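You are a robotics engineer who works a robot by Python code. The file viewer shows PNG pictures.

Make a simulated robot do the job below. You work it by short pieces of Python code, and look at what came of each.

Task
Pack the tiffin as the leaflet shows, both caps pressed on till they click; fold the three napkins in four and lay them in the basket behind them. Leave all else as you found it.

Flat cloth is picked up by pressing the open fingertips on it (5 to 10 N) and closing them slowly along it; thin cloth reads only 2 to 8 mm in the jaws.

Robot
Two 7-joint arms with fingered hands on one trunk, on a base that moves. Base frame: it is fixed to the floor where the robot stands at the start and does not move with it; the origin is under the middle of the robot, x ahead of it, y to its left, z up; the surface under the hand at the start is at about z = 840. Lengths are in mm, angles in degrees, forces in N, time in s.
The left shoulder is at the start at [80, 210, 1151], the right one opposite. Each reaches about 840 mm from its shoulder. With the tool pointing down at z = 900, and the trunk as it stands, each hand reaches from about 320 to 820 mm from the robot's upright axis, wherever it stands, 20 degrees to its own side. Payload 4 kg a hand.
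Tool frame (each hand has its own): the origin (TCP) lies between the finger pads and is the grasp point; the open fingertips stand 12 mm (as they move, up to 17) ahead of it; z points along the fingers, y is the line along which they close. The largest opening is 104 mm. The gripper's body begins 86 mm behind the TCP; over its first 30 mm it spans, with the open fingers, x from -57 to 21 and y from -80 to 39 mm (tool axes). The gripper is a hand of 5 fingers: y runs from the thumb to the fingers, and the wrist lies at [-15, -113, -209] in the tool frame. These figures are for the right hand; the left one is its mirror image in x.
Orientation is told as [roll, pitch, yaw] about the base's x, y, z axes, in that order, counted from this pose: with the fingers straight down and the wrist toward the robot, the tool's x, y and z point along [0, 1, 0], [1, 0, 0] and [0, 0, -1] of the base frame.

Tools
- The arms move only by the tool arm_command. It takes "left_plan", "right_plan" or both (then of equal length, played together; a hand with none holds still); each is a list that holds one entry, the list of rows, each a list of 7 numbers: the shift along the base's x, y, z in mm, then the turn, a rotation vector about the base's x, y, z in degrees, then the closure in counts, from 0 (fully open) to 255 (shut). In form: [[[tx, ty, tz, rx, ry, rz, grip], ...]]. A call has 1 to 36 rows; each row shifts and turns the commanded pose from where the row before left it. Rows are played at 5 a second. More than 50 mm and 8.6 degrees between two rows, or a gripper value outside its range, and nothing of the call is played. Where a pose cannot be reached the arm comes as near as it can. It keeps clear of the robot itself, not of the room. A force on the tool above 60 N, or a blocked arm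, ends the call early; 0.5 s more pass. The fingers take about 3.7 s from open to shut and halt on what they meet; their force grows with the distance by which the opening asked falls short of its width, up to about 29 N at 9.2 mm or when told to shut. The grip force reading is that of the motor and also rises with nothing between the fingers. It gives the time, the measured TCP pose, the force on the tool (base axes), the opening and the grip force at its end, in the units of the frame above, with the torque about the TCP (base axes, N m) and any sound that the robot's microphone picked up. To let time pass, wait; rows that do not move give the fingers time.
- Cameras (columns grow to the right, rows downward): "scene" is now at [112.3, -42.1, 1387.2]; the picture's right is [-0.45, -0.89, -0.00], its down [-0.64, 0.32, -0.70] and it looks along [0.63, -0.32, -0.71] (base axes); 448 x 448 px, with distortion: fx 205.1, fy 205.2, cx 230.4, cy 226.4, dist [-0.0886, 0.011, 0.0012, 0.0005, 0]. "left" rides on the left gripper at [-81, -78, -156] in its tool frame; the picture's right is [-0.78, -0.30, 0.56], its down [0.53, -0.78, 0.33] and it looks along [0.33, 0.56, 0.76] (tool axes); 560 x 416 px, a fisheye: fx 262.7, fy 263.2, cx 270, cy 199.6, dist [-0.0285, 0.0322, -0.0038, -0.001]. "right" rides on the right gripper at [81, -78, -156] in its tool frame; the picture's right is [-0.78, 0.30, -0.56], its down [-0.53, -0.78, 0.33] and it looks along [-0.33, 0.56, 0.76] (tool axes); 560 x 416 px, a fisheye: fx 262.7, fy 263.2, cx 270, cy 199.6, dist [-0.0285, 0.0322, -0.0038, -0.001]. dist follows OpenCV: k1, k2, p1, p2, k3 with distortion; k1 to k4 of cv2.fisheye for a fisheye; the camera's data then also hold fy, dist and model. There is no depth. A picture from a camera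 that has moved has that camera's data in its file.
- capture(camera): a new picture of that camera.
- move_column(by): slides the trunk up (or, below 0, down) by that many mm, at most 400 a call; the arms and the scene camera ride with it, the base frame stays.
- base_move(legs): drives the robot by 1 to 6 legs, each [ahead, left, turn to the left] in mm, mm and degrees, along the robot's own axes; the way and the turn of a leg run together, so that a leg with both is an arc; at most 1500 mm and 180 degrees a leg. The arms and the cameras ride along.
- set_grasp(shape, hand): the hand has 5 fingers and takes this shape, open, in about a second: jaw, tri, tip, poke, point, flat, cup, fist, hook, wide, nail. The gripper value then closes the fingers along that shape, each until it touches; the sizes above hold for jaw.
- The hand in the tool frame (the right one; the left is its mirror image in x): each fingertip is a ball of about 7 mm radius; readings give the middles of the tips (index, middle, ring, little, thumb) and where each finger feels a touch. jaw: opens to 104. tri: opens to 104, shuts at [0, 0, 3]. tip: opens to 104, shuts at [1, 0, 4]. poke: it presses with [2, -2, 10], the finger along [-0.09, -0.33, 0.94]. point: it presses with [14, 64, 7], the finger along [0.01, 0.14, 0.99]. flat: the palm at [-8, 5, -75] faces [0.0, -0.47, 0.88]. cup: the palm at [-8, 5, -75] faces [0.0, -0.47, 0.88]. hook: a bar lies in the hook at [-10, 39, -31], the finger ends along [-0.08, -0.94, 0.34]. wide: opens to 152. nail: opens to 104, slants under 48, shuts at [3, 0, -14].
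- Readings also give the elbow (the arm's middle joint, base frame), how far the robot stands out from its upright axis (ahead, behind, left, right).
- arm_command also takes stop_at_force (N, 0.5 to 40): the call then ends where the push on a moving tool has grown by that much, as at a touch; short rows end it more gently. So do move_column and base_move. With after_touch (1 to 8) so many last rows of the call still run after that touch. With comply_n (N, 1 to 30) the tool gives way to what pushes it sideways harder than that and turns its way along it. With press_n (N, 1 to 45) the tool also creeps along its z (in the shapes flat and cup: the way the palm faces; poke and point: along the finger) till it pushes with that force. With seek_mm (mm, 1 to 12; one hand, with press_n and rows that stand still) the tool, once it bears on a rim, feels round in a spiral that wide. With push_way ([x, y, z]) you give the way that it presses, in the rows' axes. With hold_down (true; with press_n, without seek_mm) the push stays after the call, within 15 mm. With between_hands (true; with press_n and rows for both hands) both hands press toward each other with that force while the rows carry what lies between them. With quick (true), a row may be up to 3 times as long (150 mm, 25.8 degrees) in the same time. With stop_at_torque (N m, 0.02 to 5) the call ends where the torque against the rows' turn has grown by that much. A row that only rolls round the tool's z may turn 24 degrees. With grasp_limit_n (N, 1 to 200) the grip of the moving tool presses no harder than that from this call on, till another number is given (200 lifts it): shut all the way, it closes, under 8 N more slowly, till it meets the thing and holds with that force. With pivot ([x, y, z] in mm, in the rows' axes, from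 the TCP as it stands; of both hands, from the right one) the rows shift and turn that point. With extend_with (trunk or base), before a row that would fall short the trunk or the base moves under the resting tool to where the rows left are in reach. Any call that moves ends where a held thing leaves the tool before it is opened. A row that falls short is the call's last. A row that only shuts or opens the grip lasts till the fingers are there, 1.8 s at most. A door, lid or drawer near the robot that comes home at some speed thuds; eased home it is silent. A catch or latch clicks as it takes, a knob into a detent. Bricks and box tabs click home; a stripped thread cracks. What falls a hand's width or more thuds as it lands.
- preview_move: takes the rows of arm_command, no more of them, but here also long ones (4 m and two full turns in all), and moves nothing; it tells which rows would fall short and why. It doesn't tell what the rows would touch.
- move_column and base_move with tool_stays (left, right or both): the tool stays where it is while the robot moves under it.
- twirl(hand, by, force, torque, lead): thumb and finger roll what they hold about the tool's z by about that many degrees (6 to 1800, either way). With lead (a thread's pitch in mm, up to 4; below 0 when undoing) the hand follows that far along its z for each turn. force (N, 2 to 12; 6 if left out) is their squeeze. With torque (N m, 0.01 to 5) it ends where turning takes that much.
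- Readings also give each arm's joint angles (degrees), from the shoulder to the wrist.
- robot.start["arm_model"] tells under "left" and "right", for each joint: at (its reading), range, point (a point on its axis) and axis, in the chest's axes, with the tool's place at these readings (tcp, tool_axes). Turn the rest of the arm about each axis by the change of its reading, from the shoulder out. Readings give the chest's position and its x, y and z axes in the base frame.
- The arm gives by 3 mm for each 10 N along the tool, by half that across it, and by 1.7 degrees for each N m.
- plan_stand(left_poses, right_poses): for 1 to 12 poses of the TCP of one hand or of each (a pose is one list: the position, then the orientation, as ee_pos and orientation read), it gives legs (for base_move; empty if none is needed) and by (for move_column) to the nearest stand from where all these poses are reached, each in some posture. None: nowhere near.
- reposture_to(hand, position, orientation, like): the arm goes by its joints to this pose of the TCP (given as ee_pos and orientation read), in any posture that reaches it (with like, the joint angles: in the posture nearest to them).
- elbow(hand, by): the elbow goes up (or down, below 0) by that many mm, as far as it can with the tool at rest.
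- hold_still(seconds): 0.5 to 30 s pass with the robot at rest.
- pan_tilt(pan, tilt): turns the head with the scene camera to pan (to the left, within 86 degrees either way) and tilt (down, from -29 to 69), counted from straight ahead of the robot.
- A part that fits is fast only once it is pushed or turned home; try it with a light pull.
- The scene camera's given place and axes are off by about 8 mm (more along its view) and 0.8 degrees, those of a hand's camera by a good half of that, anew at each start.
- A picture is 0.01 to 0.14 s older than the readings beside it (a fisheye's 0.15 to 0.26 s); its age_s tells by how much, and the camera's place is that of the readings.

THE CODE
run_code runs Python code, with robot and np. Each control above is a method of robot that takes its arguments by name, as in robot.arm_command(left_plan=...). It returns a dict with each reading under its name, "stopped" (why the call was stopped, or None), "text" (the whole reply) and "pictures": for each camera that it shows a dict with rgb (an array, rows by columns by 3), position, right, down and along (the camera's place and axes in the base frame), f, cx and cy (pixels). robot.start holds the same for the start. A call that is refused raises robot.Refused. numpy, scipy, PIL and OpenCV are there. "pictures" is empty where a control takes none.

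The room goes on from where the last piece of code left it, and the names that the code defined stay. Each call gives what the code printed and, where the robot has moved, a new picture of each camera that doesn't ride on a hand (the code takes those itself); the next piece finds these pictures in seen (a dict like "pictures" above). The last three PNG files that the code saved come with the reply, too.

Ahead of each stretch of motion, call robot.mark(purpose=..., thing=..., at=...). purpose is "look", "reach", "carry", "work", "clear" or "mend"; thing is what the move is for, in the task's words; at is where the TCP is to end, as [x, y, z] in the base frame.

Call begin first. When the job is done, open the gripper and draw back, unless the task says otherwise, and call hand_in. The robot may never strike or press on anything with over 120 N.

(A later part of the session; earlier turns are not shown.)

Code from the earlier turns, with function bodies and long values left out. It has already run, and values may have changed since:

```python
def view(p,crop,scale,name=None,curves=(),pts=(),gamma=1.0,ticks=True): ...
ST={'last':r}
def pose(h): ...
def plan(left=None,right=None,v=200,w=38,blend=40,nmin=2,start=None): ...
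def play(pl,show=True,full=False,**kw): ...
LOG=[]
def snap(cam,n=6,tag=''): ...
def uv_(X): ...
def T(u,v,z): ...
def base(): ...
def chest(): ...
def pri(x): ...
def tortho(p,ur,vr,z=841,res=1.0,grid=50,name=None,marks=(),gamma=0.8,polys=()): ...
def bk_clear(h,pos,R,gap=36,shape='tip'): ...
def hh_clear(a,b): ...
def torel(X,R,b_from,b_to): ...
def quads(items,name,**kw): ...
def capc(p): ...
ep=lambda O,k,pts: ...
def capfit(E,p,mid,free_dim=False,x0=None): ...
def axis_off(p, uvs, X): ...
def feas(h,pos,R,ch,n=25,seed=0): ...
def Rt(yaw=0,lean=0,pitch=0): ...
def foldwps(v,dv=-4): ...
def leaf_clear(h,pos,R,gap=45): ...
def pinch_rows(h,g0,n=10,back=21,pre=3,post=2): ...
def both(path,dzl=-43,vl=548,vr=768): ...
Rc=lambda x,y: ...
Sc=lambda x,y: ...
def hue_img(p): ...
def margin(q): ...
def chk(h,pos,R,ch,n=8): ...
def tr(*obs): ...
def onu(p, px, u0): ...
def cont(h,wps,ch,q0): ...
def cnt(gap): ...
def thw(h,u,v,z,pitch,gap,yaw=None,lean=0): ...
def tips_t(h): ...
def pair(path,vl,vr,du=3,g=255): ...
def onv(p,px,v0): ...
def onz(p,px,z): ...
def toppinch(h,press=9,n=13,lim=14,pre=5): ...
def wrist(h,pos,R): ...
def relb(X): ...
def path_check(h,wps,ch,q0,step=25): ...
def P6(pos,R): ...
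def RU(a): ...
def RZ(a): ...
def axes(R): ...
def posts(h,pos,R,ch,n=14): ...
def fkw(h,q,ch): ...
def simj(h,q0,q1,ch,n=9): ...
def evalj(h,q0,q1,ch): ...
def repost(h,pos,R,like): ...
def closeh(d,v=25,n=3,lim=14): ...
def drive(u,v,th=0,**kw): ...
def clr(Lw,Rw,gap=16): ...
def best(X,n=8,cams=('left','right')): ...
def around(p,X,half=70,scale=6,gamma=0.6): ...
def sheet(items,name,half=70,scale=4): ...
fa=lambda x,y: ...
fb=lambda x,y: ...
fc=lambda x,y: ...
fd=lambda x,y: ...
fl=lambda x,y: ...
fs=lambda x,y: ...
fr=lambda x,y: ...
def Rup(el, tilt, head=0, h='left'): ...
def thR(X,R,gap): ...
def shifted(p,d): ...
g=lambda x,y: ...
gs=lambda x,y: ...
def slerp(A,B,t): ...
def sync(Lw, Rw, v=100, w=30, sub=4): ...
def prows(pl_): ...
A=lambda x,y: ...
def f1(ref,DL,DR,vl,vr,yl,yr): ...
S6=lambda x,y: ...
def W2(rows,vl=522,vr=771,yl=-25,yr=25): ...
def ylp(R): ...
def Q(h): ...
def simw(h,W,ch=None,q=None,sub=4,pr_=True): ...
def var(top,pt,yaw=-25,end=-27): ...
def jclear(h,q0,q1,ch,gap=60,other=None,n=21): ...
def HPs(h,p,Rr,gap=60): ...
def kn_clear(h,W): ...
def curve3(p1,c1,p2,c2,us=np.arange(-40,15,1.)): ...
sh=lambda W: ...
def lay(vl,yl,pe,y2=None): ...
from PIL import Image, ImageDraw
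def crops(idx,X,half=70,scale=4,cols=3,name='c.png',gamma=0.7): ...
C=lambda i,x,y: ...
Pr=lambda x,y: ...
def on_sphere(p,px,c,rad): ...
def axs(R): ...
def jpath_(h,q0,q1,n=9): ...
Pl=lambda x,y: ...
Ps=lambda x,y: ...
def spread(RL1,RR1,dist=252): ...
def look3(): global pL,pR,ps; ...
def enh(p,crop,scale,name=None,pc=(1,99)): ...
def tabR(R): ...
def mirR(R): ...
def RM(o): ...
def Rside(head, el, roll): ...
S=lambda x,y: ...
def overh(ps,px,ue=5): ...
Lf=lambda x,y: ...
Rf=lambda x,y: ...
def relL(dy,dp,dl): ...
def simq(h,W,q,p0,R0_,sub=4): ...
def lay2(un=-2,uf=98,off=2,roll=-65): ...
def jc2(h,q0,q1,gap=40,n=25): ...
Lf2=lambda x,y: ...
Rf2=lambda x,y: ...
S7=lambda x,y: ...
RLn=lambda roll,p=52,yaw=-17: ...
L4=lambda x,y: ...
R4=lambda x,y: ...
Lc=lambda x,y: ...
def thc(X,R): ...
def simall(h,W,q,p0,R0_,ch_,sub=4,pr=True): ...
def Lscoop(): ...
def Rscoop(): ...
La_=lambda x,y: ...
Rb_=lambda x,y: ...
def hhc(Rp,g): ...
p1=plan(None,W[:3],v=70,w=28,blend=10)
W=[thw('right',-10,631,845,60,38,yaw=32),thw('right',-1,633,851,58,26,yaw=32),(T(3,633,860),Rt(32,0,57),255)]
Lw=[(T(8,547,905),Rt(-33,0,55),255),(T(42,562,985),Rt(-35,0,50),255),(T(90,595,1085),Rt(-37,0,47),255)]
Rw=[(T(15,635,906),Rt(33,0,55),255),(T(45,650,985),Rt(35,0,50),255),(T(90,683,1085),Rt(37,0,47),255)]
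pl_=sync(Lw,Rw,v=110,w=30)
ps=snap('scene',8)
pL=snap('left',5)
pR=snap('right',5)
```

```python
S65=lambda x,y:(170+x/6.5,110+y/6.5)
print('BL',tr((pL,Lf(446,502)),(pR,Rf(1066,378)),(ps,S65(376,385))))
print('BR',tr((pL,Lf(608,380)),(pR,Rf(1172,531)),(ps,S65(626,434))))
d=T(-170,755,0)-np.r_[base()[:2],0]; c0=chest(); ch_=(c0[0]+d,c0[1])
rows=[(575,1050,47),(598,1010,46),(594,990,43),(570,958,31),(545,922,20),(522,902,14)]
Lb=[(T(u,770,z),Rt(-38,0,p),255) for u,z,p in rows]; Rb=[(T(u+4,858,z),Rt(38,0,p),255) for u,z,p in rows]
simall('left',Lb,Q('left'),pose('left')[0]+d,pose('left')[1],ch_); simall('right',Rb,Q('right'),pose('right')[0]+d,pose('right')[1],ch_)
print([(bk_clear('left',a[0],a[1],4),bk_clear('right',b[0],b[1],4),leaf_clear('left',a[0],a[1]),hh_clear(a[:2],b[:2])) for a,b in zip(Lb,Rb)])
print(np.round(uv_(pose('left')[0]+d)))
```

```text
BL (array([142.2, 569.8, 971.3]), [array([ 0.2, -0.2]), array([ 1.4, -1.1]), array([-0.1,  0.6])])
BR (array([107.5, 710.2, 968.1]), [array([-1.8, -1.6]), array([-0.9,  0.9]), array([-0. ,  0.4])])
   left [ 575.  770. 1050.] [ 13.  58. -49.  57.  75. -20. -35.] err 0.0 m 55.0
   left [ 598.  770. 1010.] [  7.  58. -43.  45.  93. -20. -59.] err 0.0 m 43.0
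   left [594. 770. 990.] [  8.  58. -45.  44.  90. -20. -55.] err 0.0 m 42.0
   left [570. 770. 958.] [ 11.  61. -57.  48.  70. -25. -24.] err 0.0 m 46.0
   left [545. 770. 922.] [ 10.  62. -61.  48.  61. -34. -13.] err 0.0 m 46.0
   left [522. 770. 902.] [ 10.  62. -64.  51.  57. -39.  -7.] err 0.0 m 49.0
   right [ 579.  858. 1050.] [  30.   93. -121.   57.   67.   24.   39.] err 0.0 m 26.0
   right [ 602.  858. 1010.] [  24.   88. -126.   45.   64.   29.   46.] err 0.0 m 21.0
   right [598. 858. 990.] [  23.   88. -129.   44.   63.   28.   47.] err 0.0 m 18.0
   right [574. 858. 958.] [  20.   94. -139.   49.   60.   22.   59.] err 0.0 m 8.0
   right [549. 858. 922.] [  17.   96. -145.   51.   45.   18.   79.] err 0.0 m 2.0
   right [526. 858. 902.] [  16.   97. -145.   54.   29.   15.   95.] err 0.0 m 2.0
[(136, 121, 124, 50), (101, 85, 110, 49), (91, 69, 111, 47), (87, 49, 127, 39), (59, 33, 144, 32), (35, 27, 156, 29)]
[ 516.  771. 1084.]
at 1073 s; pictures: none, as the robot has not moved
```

```python
r=drive(-170,755,0)
ps=snap('scene',8); pL=snap('left',5); pR=snap('right',5)
Image.fromarray(np.hstack([view(pL,(0,0,560,416),1.5,gamma=0.7),view(pR,(0,0,560,416),1.5,gamma=0.7)])).save('b.png')
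tortho(ps,(400,720),(500,960),z=865,res=0.5,name='a.png');
ch=chest()
rows=[(560,1050,580,1050,45,50),(584,1008,613,1002,43,52),(582,984,608,980,42,50),(562,954,582,946,30,37),(538,920,549,917,20,22),(519,899,526,898,14,14)]
Lb=[(T(a,768,b),Rt(-38,0,p),255) for a,b,c,d,p,p2 in rows]; Rb=[(T(c,856,d),Rt(38,0,p2),255) for a,b,c,d,p,p2 in rows]
_=simw('left',Lb); _=simw('right',Rb)
print([round(float(np.linalg.norm(a[0]-b[0]))) for a,b in zip(Lb,Rb)])
pl_=sync(Lb,Rb,v=80,w=28); prows(pl_)
```

```text
left pos [802.4, -768.2, 1084.6] ori [-0.2, -46.5, -50.5] F [-0.1, 4.5, 2.7] T [0.14, 0.4, -0.38] gap 0.0 gf 13.4
right pos [781.6, -853.0, 1084.8] ori [0.0, -47.1, 23.3] F [0.6, 3.2, -0.5] T [-0.19, -0.09, 0.05] gap 0.0 gf 14.2
t 1076.4 base [138.8, -589.4, -13.5] chest [143.0, -591.8, 1213.7]
base [-167.9  752.7] -0.1
left [ 560.  768. 1050.] [ 15.  55. -48.  63.  63. -24. -24.] err 0.0 margin 61.0
left [ 584.  768. 1008.] [ 11.  57. -48.  52.  78. -21. -40.] err 0.0 margin 50.0
left [582. 768. 984.] [ 11.  55. -47.  50.  81. -20. -45.] err 0.0 margin 48.0
left [562. 768. 954.] [ 12.  58. -54.  52.  63. -28. -21.] err 0.0 margin 50.0
left [538. 768. 920.] [ 11.  59. -57.  52.  55. -37. -12.] err 0.0 margin 50.0
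left [519. 768. 899.] [ 10.  59. -59.  53.  53. -42.  -8.] err 0.0 margin 51.0
right [ 580.  856. 1050.] [  31.   90. -118.   57.   67.   25.   35.] err 0.0 margin 29.0
right [ 613.  856. 1002.] [  22.   82. -122.   38.   64.   35.   41.] err 0.0 margin 25.0
right [608. 856. 980.] [  22.   80. -123.   38.   64.   34.   41.] err 0.0 margin 24.0
right [582. 856. 946.] [  22.   86. -131.   46.   61.   24.   48.] err 0.0 margin 16.0
right [549. 856. 917.] [  17.   95. -145.   52.   55.   18.   68.] err 0.0 margin 2.0
right [526. 856. 898.] [  16.   97. -145.   55.   30.   15.   93.] err 0.1 margin 2.0
[90, 93, 92, 91, 89, 88]
every row is in reach
at 1077 s; pictures: scene, b.png, a.png
```

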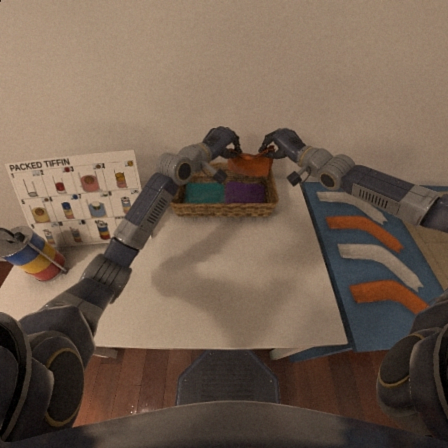

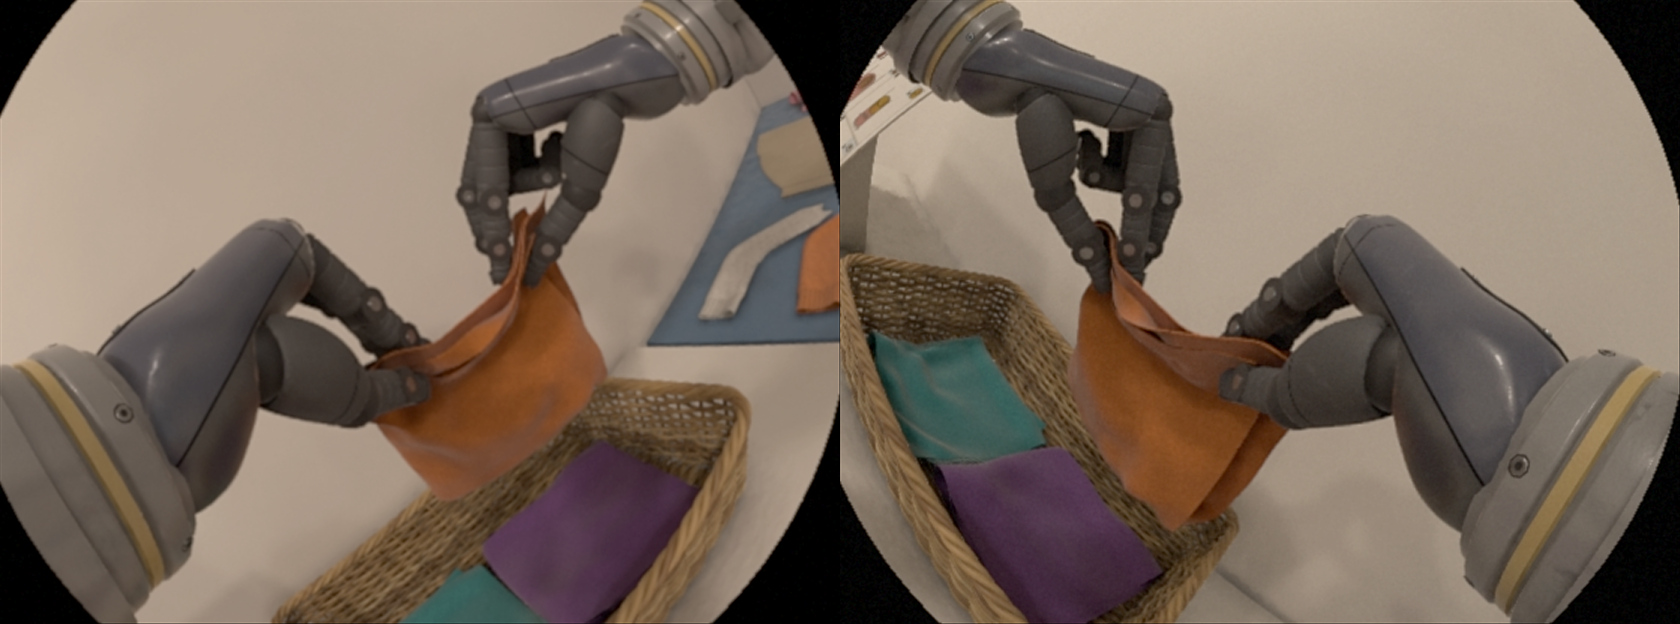

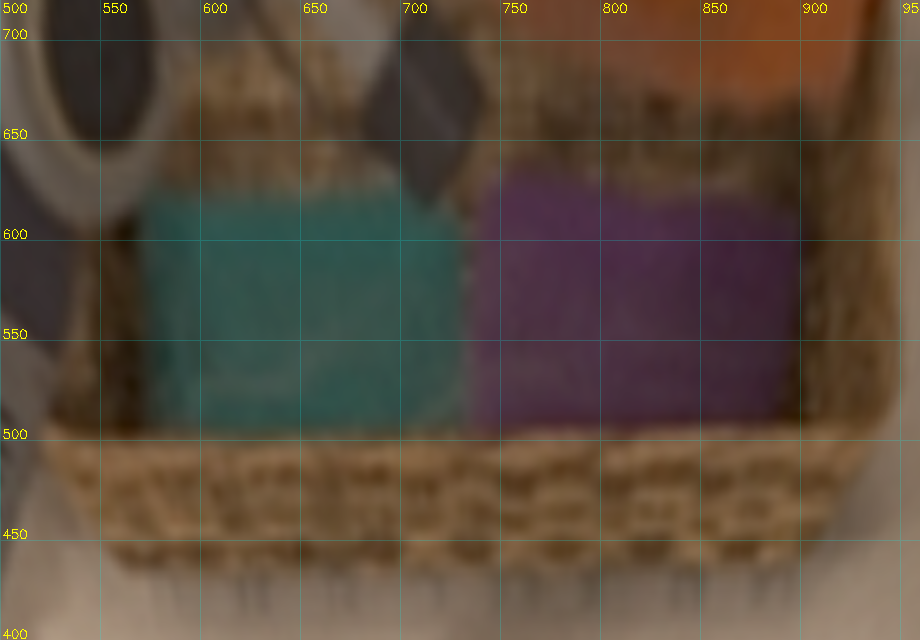

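```python
p1=sync(Lb[:2],Rb[:2],v=90,w=28)
if prows(p1): r=play(p1,full=True)
ps=snap('scene',6); pL=snap('left',5); pR=snap('right',5)
Image.fromarray(np.hstack([view(pL,(0,0,560,416),1.5,gamma=0.7),view(pR,(0,0,560,416),1.5,gamma=0.7)])).save('b.png')
view(ps,(190,140,310,240),8,'a.png',gamma=0.7);
```

```text
every row is in reach
  > left joints allow a turn about the tool's z of: [0.0, 0.0]
  > right joints allow a turn about the tool's z of: [20.0, -30.0]
left pos [867.7, -779.9, 1007.5] ori [-0.3, -43.2, -50.9] F [1.9, -0.7, 1.9] T [0.03, 0.37, -0.09] gap 0.0 gf 14.1
   tips [[-11.0, 2.2, 3.2], [6.4, 4.0, 6.1], [25.1, -3.9, -64.6], [36.7, -6.2, -70.5], [-0.8, -12.1, 4.8]] 
    q [11.1, 56.1, -46.7, 52.6, 76.8, -20.7, -39.6] elbow [508.0, -401.0, 1035.0]
right pos [875.0, -867.6, 1001.5] ori [0.3, -52.0, 24.5] F [-1.2, 7.1, 1.5] T [-0.05, 0.13, 0.03] gap 0.0 gf 14.0
   tips [[10.4, 4.8, 4.3], [-8.8, 5.4, 4.5], [-24.5, -4.6, -64.7], [-37.0, -5.9, -69.3], [-0.1, -9.4, 3.7]] 
    q [22.7, 81.7, -121.1, 39.9, 64.0, 33.7, 39.9] elbow [398.0, -1003.0, 1181.0]
t 1079.0 base [138.8, -589.4, -13.5] chest [143.8, -591.7, 1213.8]
at 1079 s; pictures: scene, b.png, a.png
```

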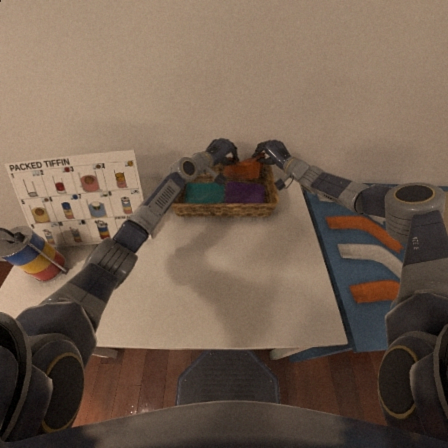

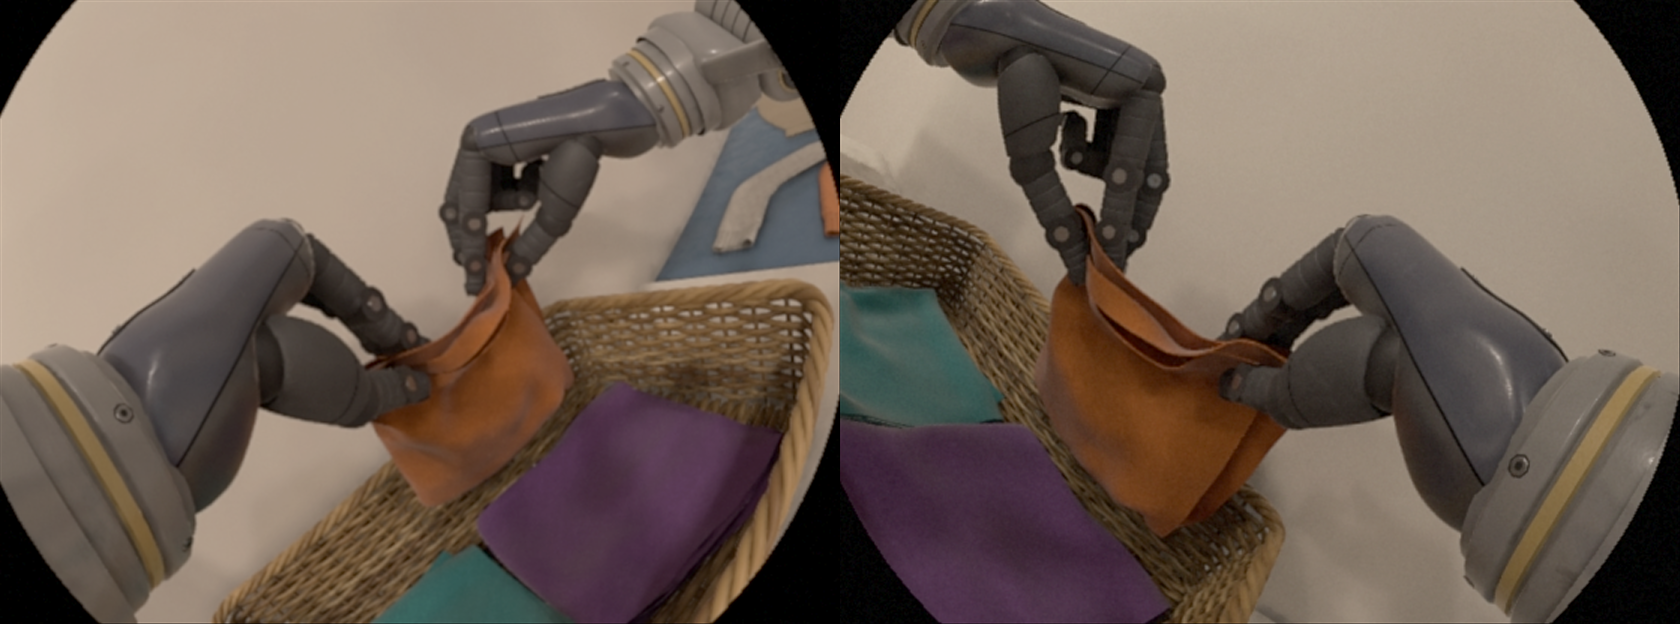

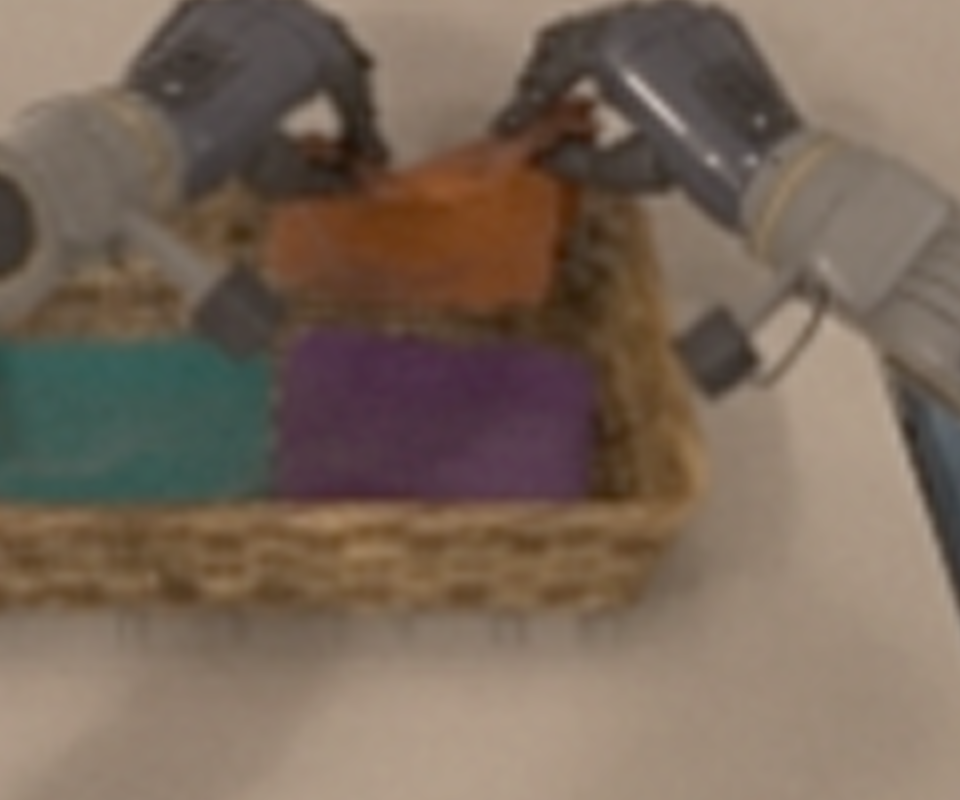

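```python
S8=lambda x,y:(190+x/8,140+y/8)
print('BL',tr((pL,Lf(428,506)),(pR,Rf(1037,392)),(ps,S8(272,285))))
print('BR',tr((pL,Lf(572,385)),(pR,Rf(1165,538)),(ps,S8(535,305))))
print('purple far L',tr((pL,Lf(478,520)),(pR,Rf(1025,425))),'far R',tr((pL,Lf(622,382)),(pR,Rf(1168,608))))
```

```text
BL (array([648.8, 729.5, 883.6]), [array([3.9, 2.2]), array([ 2., -2.]), array([-0.3, -0.4])])
BR (array([632.1, 872. , 882.4]), [array([-2.1, -1. ]), array([-2. ,  0.4]), array([0.4, 0.3])])
purple far L (array([629.5, 746.2, 862.9]), [array([-0.9, -0.8]), array([-0.9,  0.7])]) far R (array([611.2, 904. , 856.1]), [array([-1.4, -1.1]), array([-1.7,  1.7])])
at 1079 s; pictures: none, as the robot has not moved
```

```python
rows=[(575,774,988,605,856,984,42,50),(557,773,955,580,857,948,30,37),(536,772,920,548,858,918,20,22),(517,772,899,525,858,898,14,14)]
Lb=[(T(a,va,b),Rt(-38,0,p),255) for a,va,b,c,vc,d,p,p2 in rows]; Rb=[(T(c,vc,d),Rt(38,0,p2),255) for a,va,b,c,vc,d,p,p2 in rows]
print([round(float(np.linalg.norm(a[0]-b[0]))) for a,b in zip(Lb,Rb)])
print([(bk_clear('left',a[0],a[1],4),bk_clear('right',b[0],b[1],4)) for a,b in zip(Lb,Rb)])
pl_=sync(Lb,Rb,v=65,w=26)
if prows(pl_): r=play(pl_,full=True)
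ps=snap('scene',6); pL=snap('left',5); pR=snap('right',5)
Image.fromarray(np.hstack([view(pL,(0,0,560,416),1.5,gamma=0.7),view(pR,(0,0,560,416),1.5,gamma=0.7)])).save('b.png')
view(ps,(190,140,310,240),8,'a.png',gamma=0.7);
```

```text
[87, 87, 87, 86]
[(89, 60), (79, 40), (51, 29), (29, 25)]
every row is in reach
  > left joints allow a turn about the tool's z of: [50.0, -110.0]
  > right joints allow a turn about the tool's z of: [130.0, -50.0]
left pos [799.6, -768.0, 900.3] ori [-0.1, -14.1, -51.8] F [0.0, -3.2, 2.0] T [-0.17, 0.36, -0.1] gap 0.0 gf 14.0
   tips [[-11.4, 0.9, 3.8], [6.4, 4.0, 6.1], [25.1, -3.9, -64.6], [36.7, -6.2, -70.5], [-0.8, -12.1, 4.8]] 
    q [10.0, 57.5, -56.7, 54.6, 50.9, -42.9, -7.5] elbow [514.0, -404.0, 1044.0]
right pos [789.0, -851.5, 898.9] ori [0.0, -14.1, 24.5] F [1.5, 8.3, 1.8] T [-0.3, 0.22, 0.0] gap 0.0 gf 13.7
   tips [[10.4, 4.8, 4.3], [-8.8, 5.4, 4.5], [-24.5, -4.6, -64.7], [-37.0, -5.9, -69.3], [0.4, -7.8, 4.1]] 
    q [16.9, 97.1, -144.1, 56.2, 30.0, 14.0, 92.5] elbow [416.0, -973.0, 1267.0]
t 1082.1 base [138.9, -589.4, -13.5] chest [143.6, -591.4, 1213.7]
at 1082 s; pictures: scene, b.png, a.png
```

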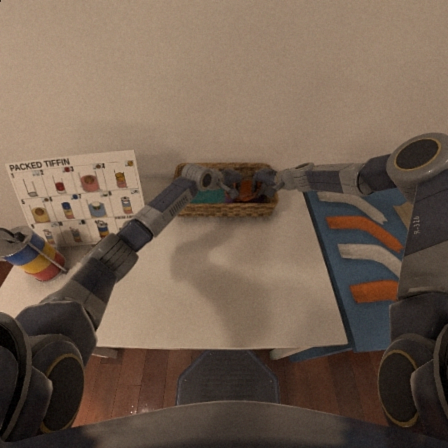

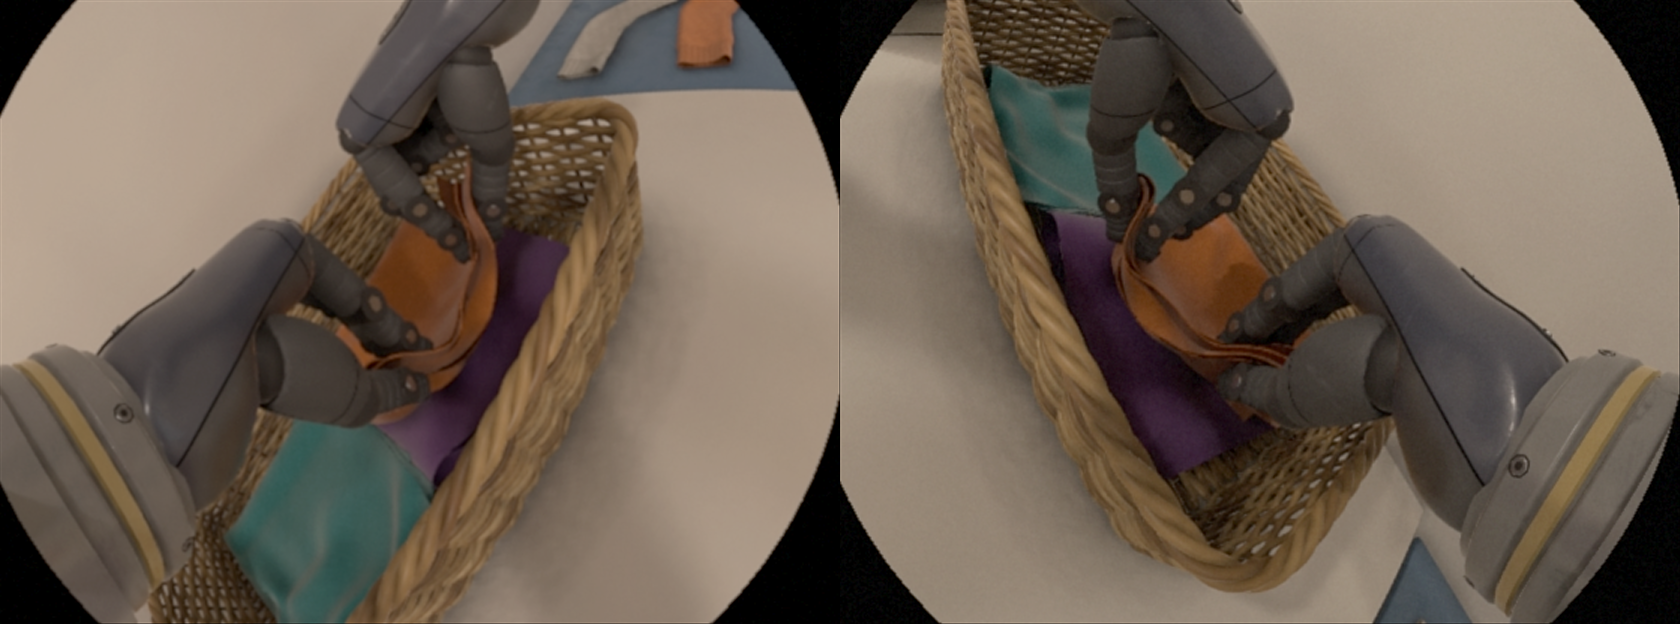

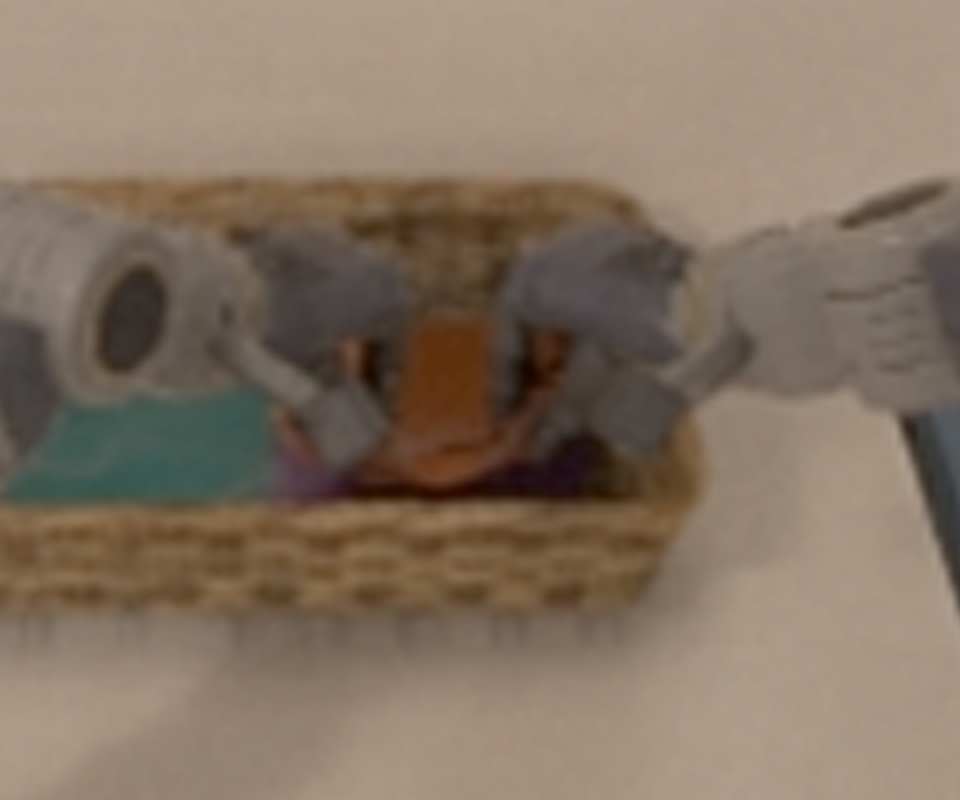

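```python
rel=[(511,896,14,1,4),(509,897,14,1,20),(503,912,15,-2,27),(496,945,19,-6,28),(486,1000,28,-14,32)]
Lw=[(T(u,772+dv,z),Rt(-38,0,p),cnt(g) if g>4 else 255) for u,z,p,dv,g in rel]
Rw=[(T(u+6,857-dv,z),Rt(38,0,p),cnt(g) if g>4 else 255) for u,z,p,dv,g in rel]
print([(bk_clear('left',a[0],a[1],x[4]),bk_clear('right',b[0],b[1],x[4]),hh_clear(a[:2],b[:2])) for a,b,x in zip(Lw,Rw,rel)])
_=simw('right',Rw)
pl_=sync(Lw,Rw,v=55,w=26); print(len(pl_['left'])); ok=prows(pl_)
```

```text
[(22, 26, 24), (18, 23, 24), (16, 22, 31), (27, 31, 41), (62, 64, 62)]
right [517. 856. 896.] [  18.   97. -143.   58.   30.   13.   91.] err 0.0 margin 4.0
right [515. 856. 897.] [  18.   97. -143.   58.   30.   13.   91.] err 0.0 margin 4.0
right [509. 859. 912.] [  21.   99. -141.   62.   30.   11.   90.] err 0.0 margin 6.0
right [502. 863. 945.] [  27.  101. -133.   69.   29.    9.   85.] err 0.0 margin 14.0
right [ 492.  871. 1000.] [  40.   99. -119.   78.   26.    5.   77.] err 0.0 margin 25.0
17
every row is in reach
at 1082 s; pictures: scene
```

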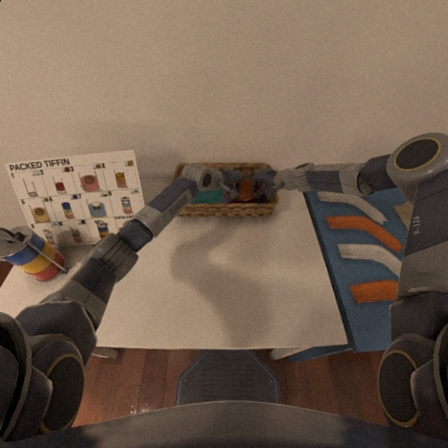

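```python
pl_=sync(Lw[:4],Rw[:4],v=45,w=26)
robot.mark(purpose='clear',thing='orange napkin: let go in the basket',at=[float(x) for x in Rw[3][0]])
if prows(pl_): r=play(pl_,full=True)
ps=snap('scene',6); pL=snap('left',6); pR=snap('right',6)
Image.fromarray(np.hstack([view(pL,(120,100,440,416),2.8,gamma=0.6),view(pR,(100,100,420,416),2.8,gamma=0.6)])).save('b.png')
```

```text
every row is in reach
  > left joints allow a turn about the tool's z of: [70.0, -130.0]
  > right joints allow a turn about the tool's z of: [160.0, -70.0]
left pos [782.0, -753.3, 944.6] ori [0.2, -18.5, -51.4] F [-0.4, 3.0, 0.9] T [-0.23, 0.14, -0.09] gap 26.0 gf 0.1
   tips [[-8.0, 19.7, 4.5], [9.2, 20.6, 4.4], [25.7, -7.3, -54.6], [35.5, -7.8, -62.1], [0.4, -21.1, 3.3]] 
    q [16.2, 54.6, -56.0, 68.6, 45.5, -46.7, -2.4] elbow [503.0, -377.0, 1031.0]
right pos [765.0, -856.1, 945.0] ori [-0.3, -18.8, 24.8] F [-0.4, 2.0, -0.7] T [-0.29, -0.14, 0.08] gap 26.6 gf 0.1
   tips [[8.1, 20.4, 3.8], [-9.6, 20.0, 3.5], [-24.8, -6.5, -54.9], [-36.9, -8.1, -62.0], [-0.8, -20.5, 2.7]] 
    q [27.6, 101.3, -133.5, 69.3, 28.9, 8.7, 85.4] elbow [378.0, -1016.0, 1286.0]
t 1086.6 base [138.8, -589.4, -13.5] chest [143.3, -591.6, 1213.6]
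at 1087 s; pictures: scene, b.png
```

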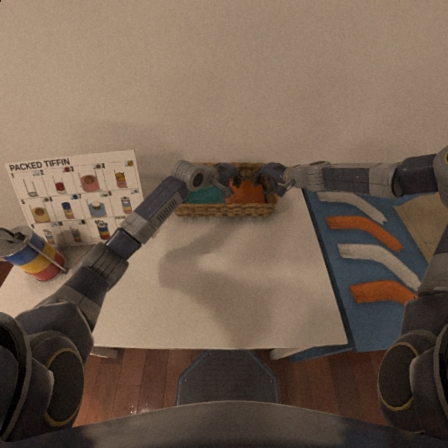

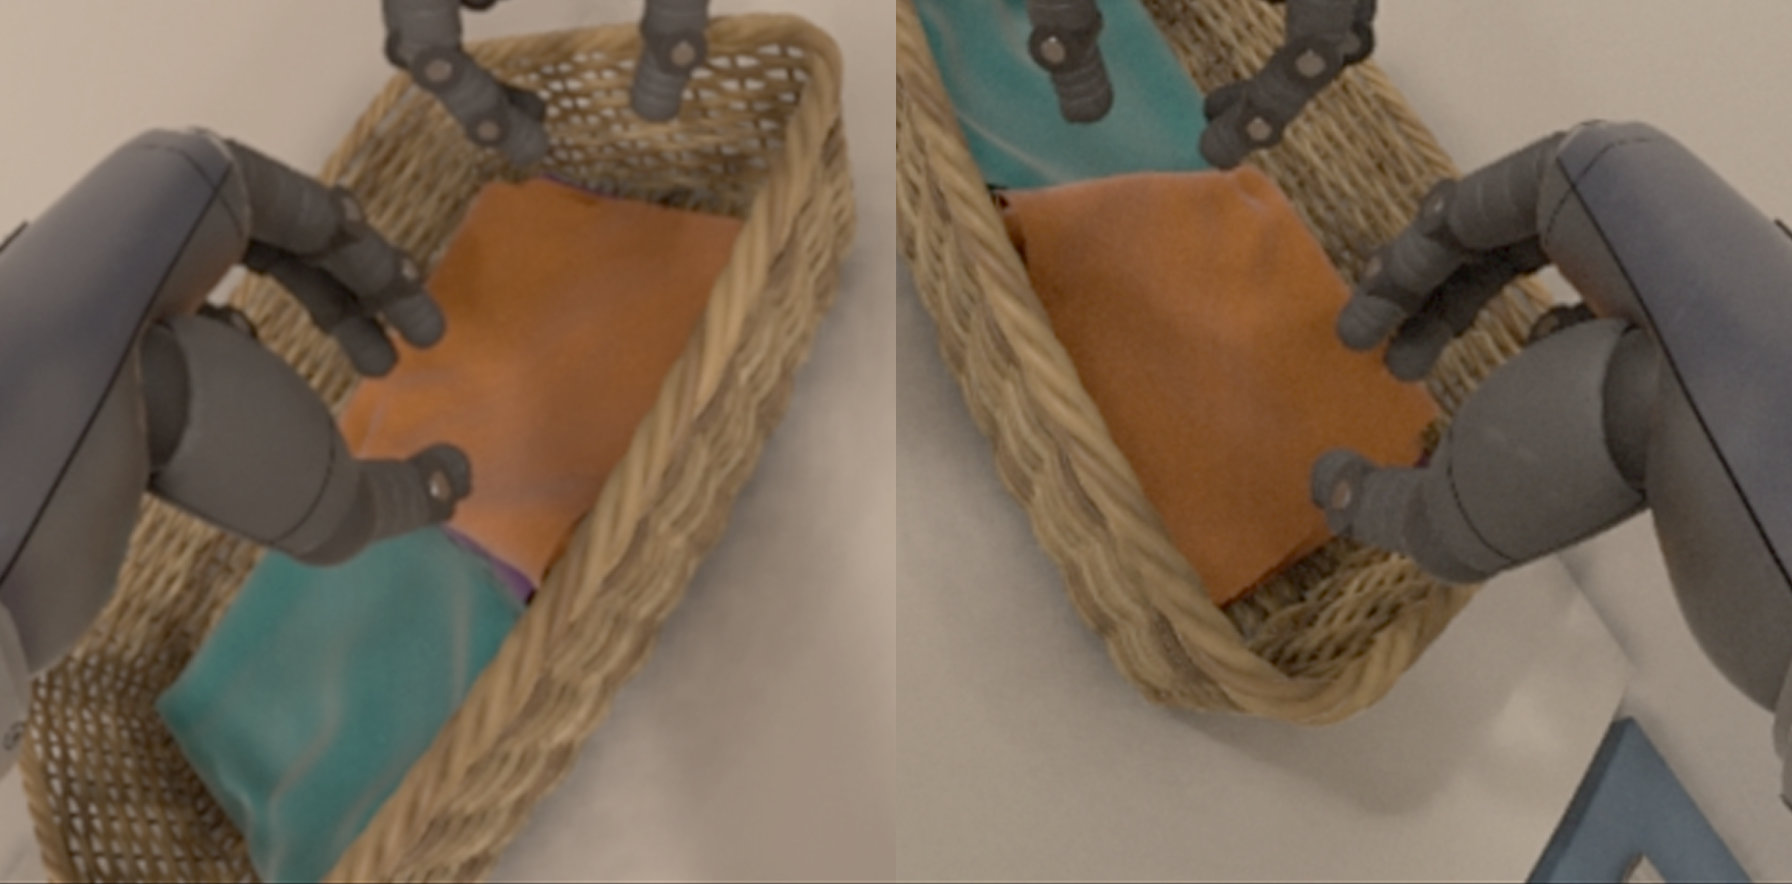

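```python
Lw=[(T(494,752,1000),Rt(-38,0,20),cnt(50)),(T(490,735,1050),Rt(-38,0,22),cnt(75))]
Rw=[(T(498,876,1000),Rt(38,0,20),cnt(50)),(T(492,890,1050),Rt(38,0,22),cnt(75))]
print([leaf_clear('left',a[0],a[1]) for a in Lw])
pl_=sync(Lw,Rw,v=100,w=30)
robot.mark(purpose='clear',thing='hands out of the basket',at=[float(x) for x in Rw[-1][0]])
if prows(pl_): r=play(pl_,full=True)
ps=snap('scene',10); pL=snap('left',10); pR=snap('right',10)
Image.fromarray(np.hstack([view(pL,(160,130,440,416),3.2,gamma=0.6),view(pR,(100,130,380,416),3.2,gamma=0.6)])).save('b.png')
Image.fromarray(np.vstack([tortho(p,(430,690),(530,940),z=872,res=0.45,gamma=0.6) for p in (pL,pR)])).save('a.png')
```

```text
[168, 169]
every row is in reach
  > left joints allow a turn about the tool's z of: [90.0, -150.0]
  > right joints allow a turn about the tool's z of: [0.0, -90.0]
left pos [783.2, -724.9, 1049.4] ori [-0.1, -22.0, -51.3] F [-1.1, 4.1, 0.5] T [-0.31, 0.03, -0.17] gap 77.3 gf 0.1
   tips [[-9.4, 44.7, 4.0], [9.5, 45.4, 4.8], [25.7, -7.3, -54.6], [35.5, -7.8, -62.1], [1.4, -45.3, 3.9]] 
    q [21.2, 61.8, -51.9, 77.7, 50.8, -56.2, -0.6] elbow [521.0, -355.0, 1062.0]
right pos [748.5, -876.3, 1050.0] ori [0.0, -21.8, 24.7] F [0.8, 3.2, -1.5] T [-0.28, 0.01, -0.01] gap 73.8 gf 0.0
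   tips [[8.4, 43.6, 3.7], [-8.3, 45.3, 4.1], [-24.8, -6.5, -54.9], [-36.9, -8.1, -62.0], [-0.2, -45.7, 2.7]] 
    q [42.7, 102.6, -108.6, 77.2, -50.3, 17.9, 153.9] elbow [314.0, -1066.0, 1287.0]
t 1091.3 base [138.9, -589.4, -13.5] chest [143.2, -591.8, 1214.7]
at 1091 s; pictures: scene, b.png, a.png
```

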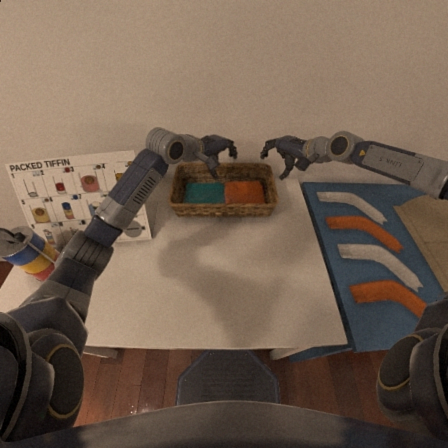

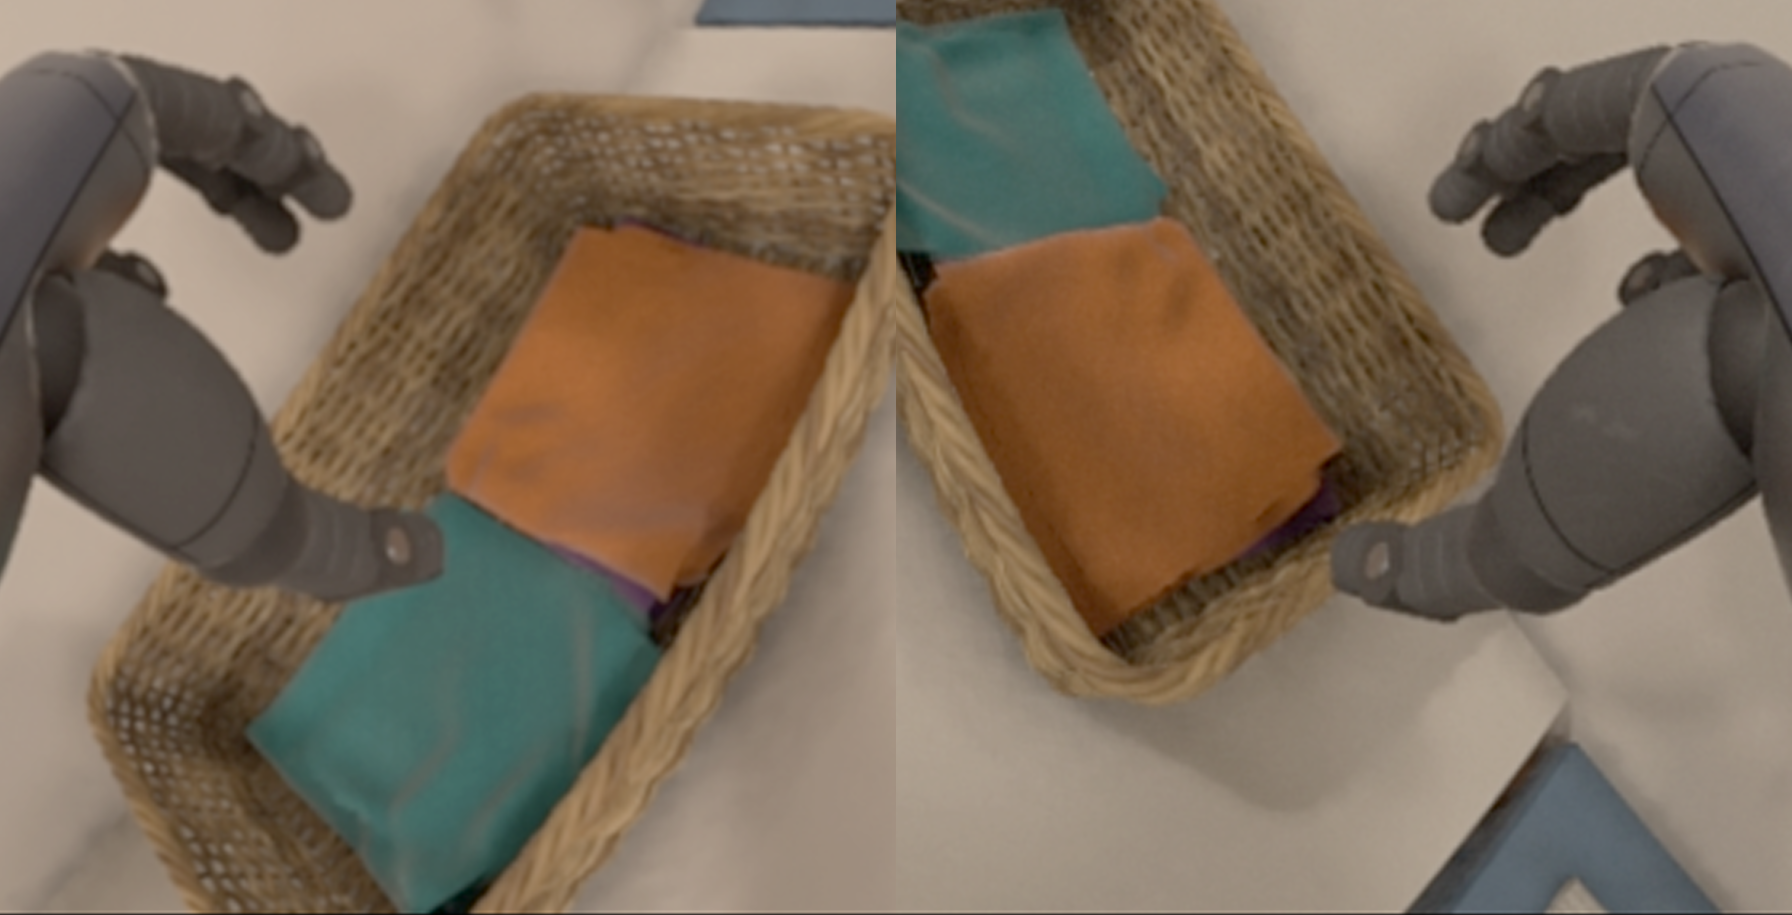

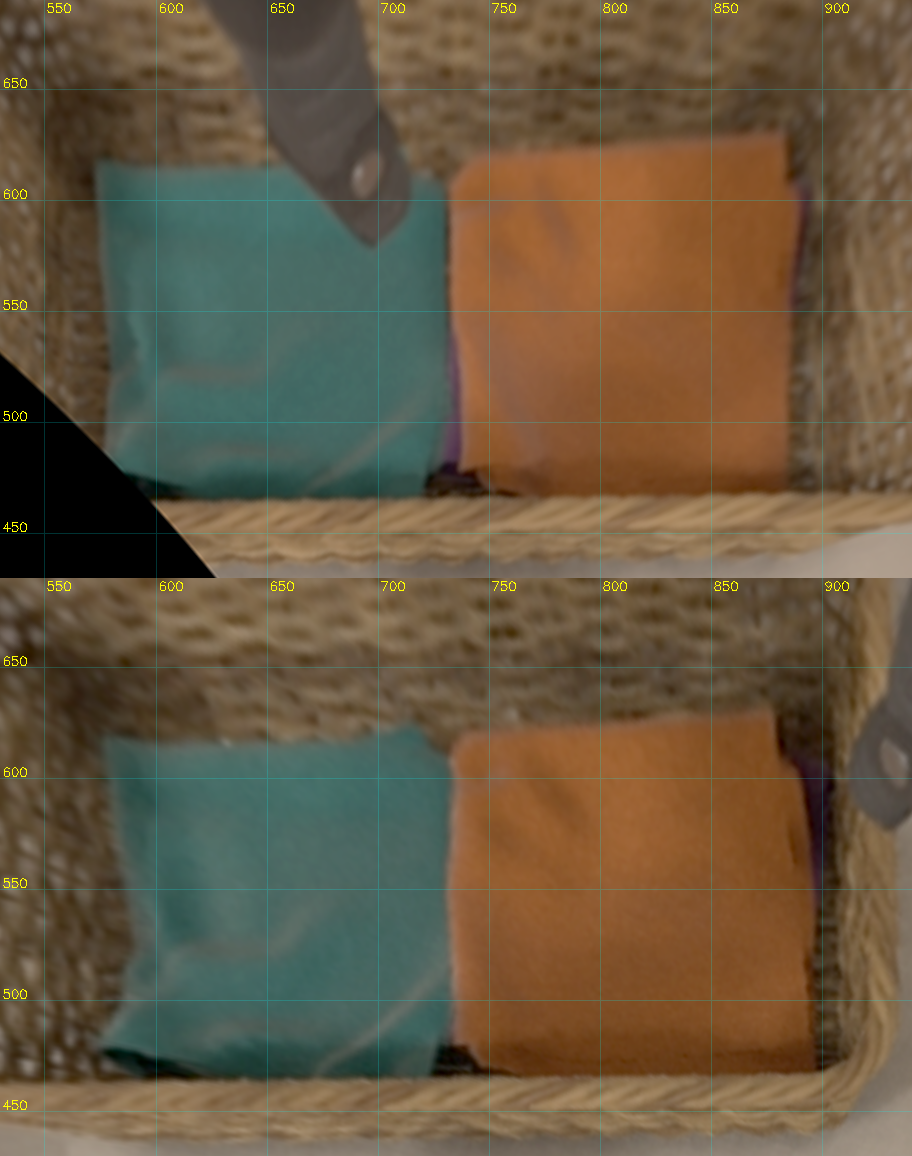

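```python
sc=[p for p in LOG if p['cam']=='scene']
old=[p for p in sc[-6:] if np.linalg.norm(np.array(p['position'])-np.array(ps['position']))<15][0]
Image.fromarray(np.hstack([view(old,(0,135,180,300),5,gamma=0.8),view(ps,(0,135,180,300),5,gamma=0.8)])).save('a.png')
print(np.round(uv_(np.array(ST['last']['left_elbow']))) if 'left_elbow' in ST['last'] else [k for k in ST['last'] if 'elbow' in k])
Lw=[(T(430,725,1085),Rt(-36,0,30),0)]; Rw=[(T(430,900,1085),Rt(36,0,30),0)]
_=simw('left',Lw);_=simw('right',Rw)
pl_=sync(Lw,Rw,v=100,w=30); prows(pl_)
```

```text
[ 150.  436. 1062.]
left [ 430.  725. 1085.] [ 29.  54. -52.  98.  42. -58.   8.] err 0.0 margin 49.0
right [ 430.  900. 1085.] [  56.  109. -109.   97.  -51.    3.  158.] err 0.0 margin 14.0
every row is in reach
at 1091 s; pictures: scene, a.png
```

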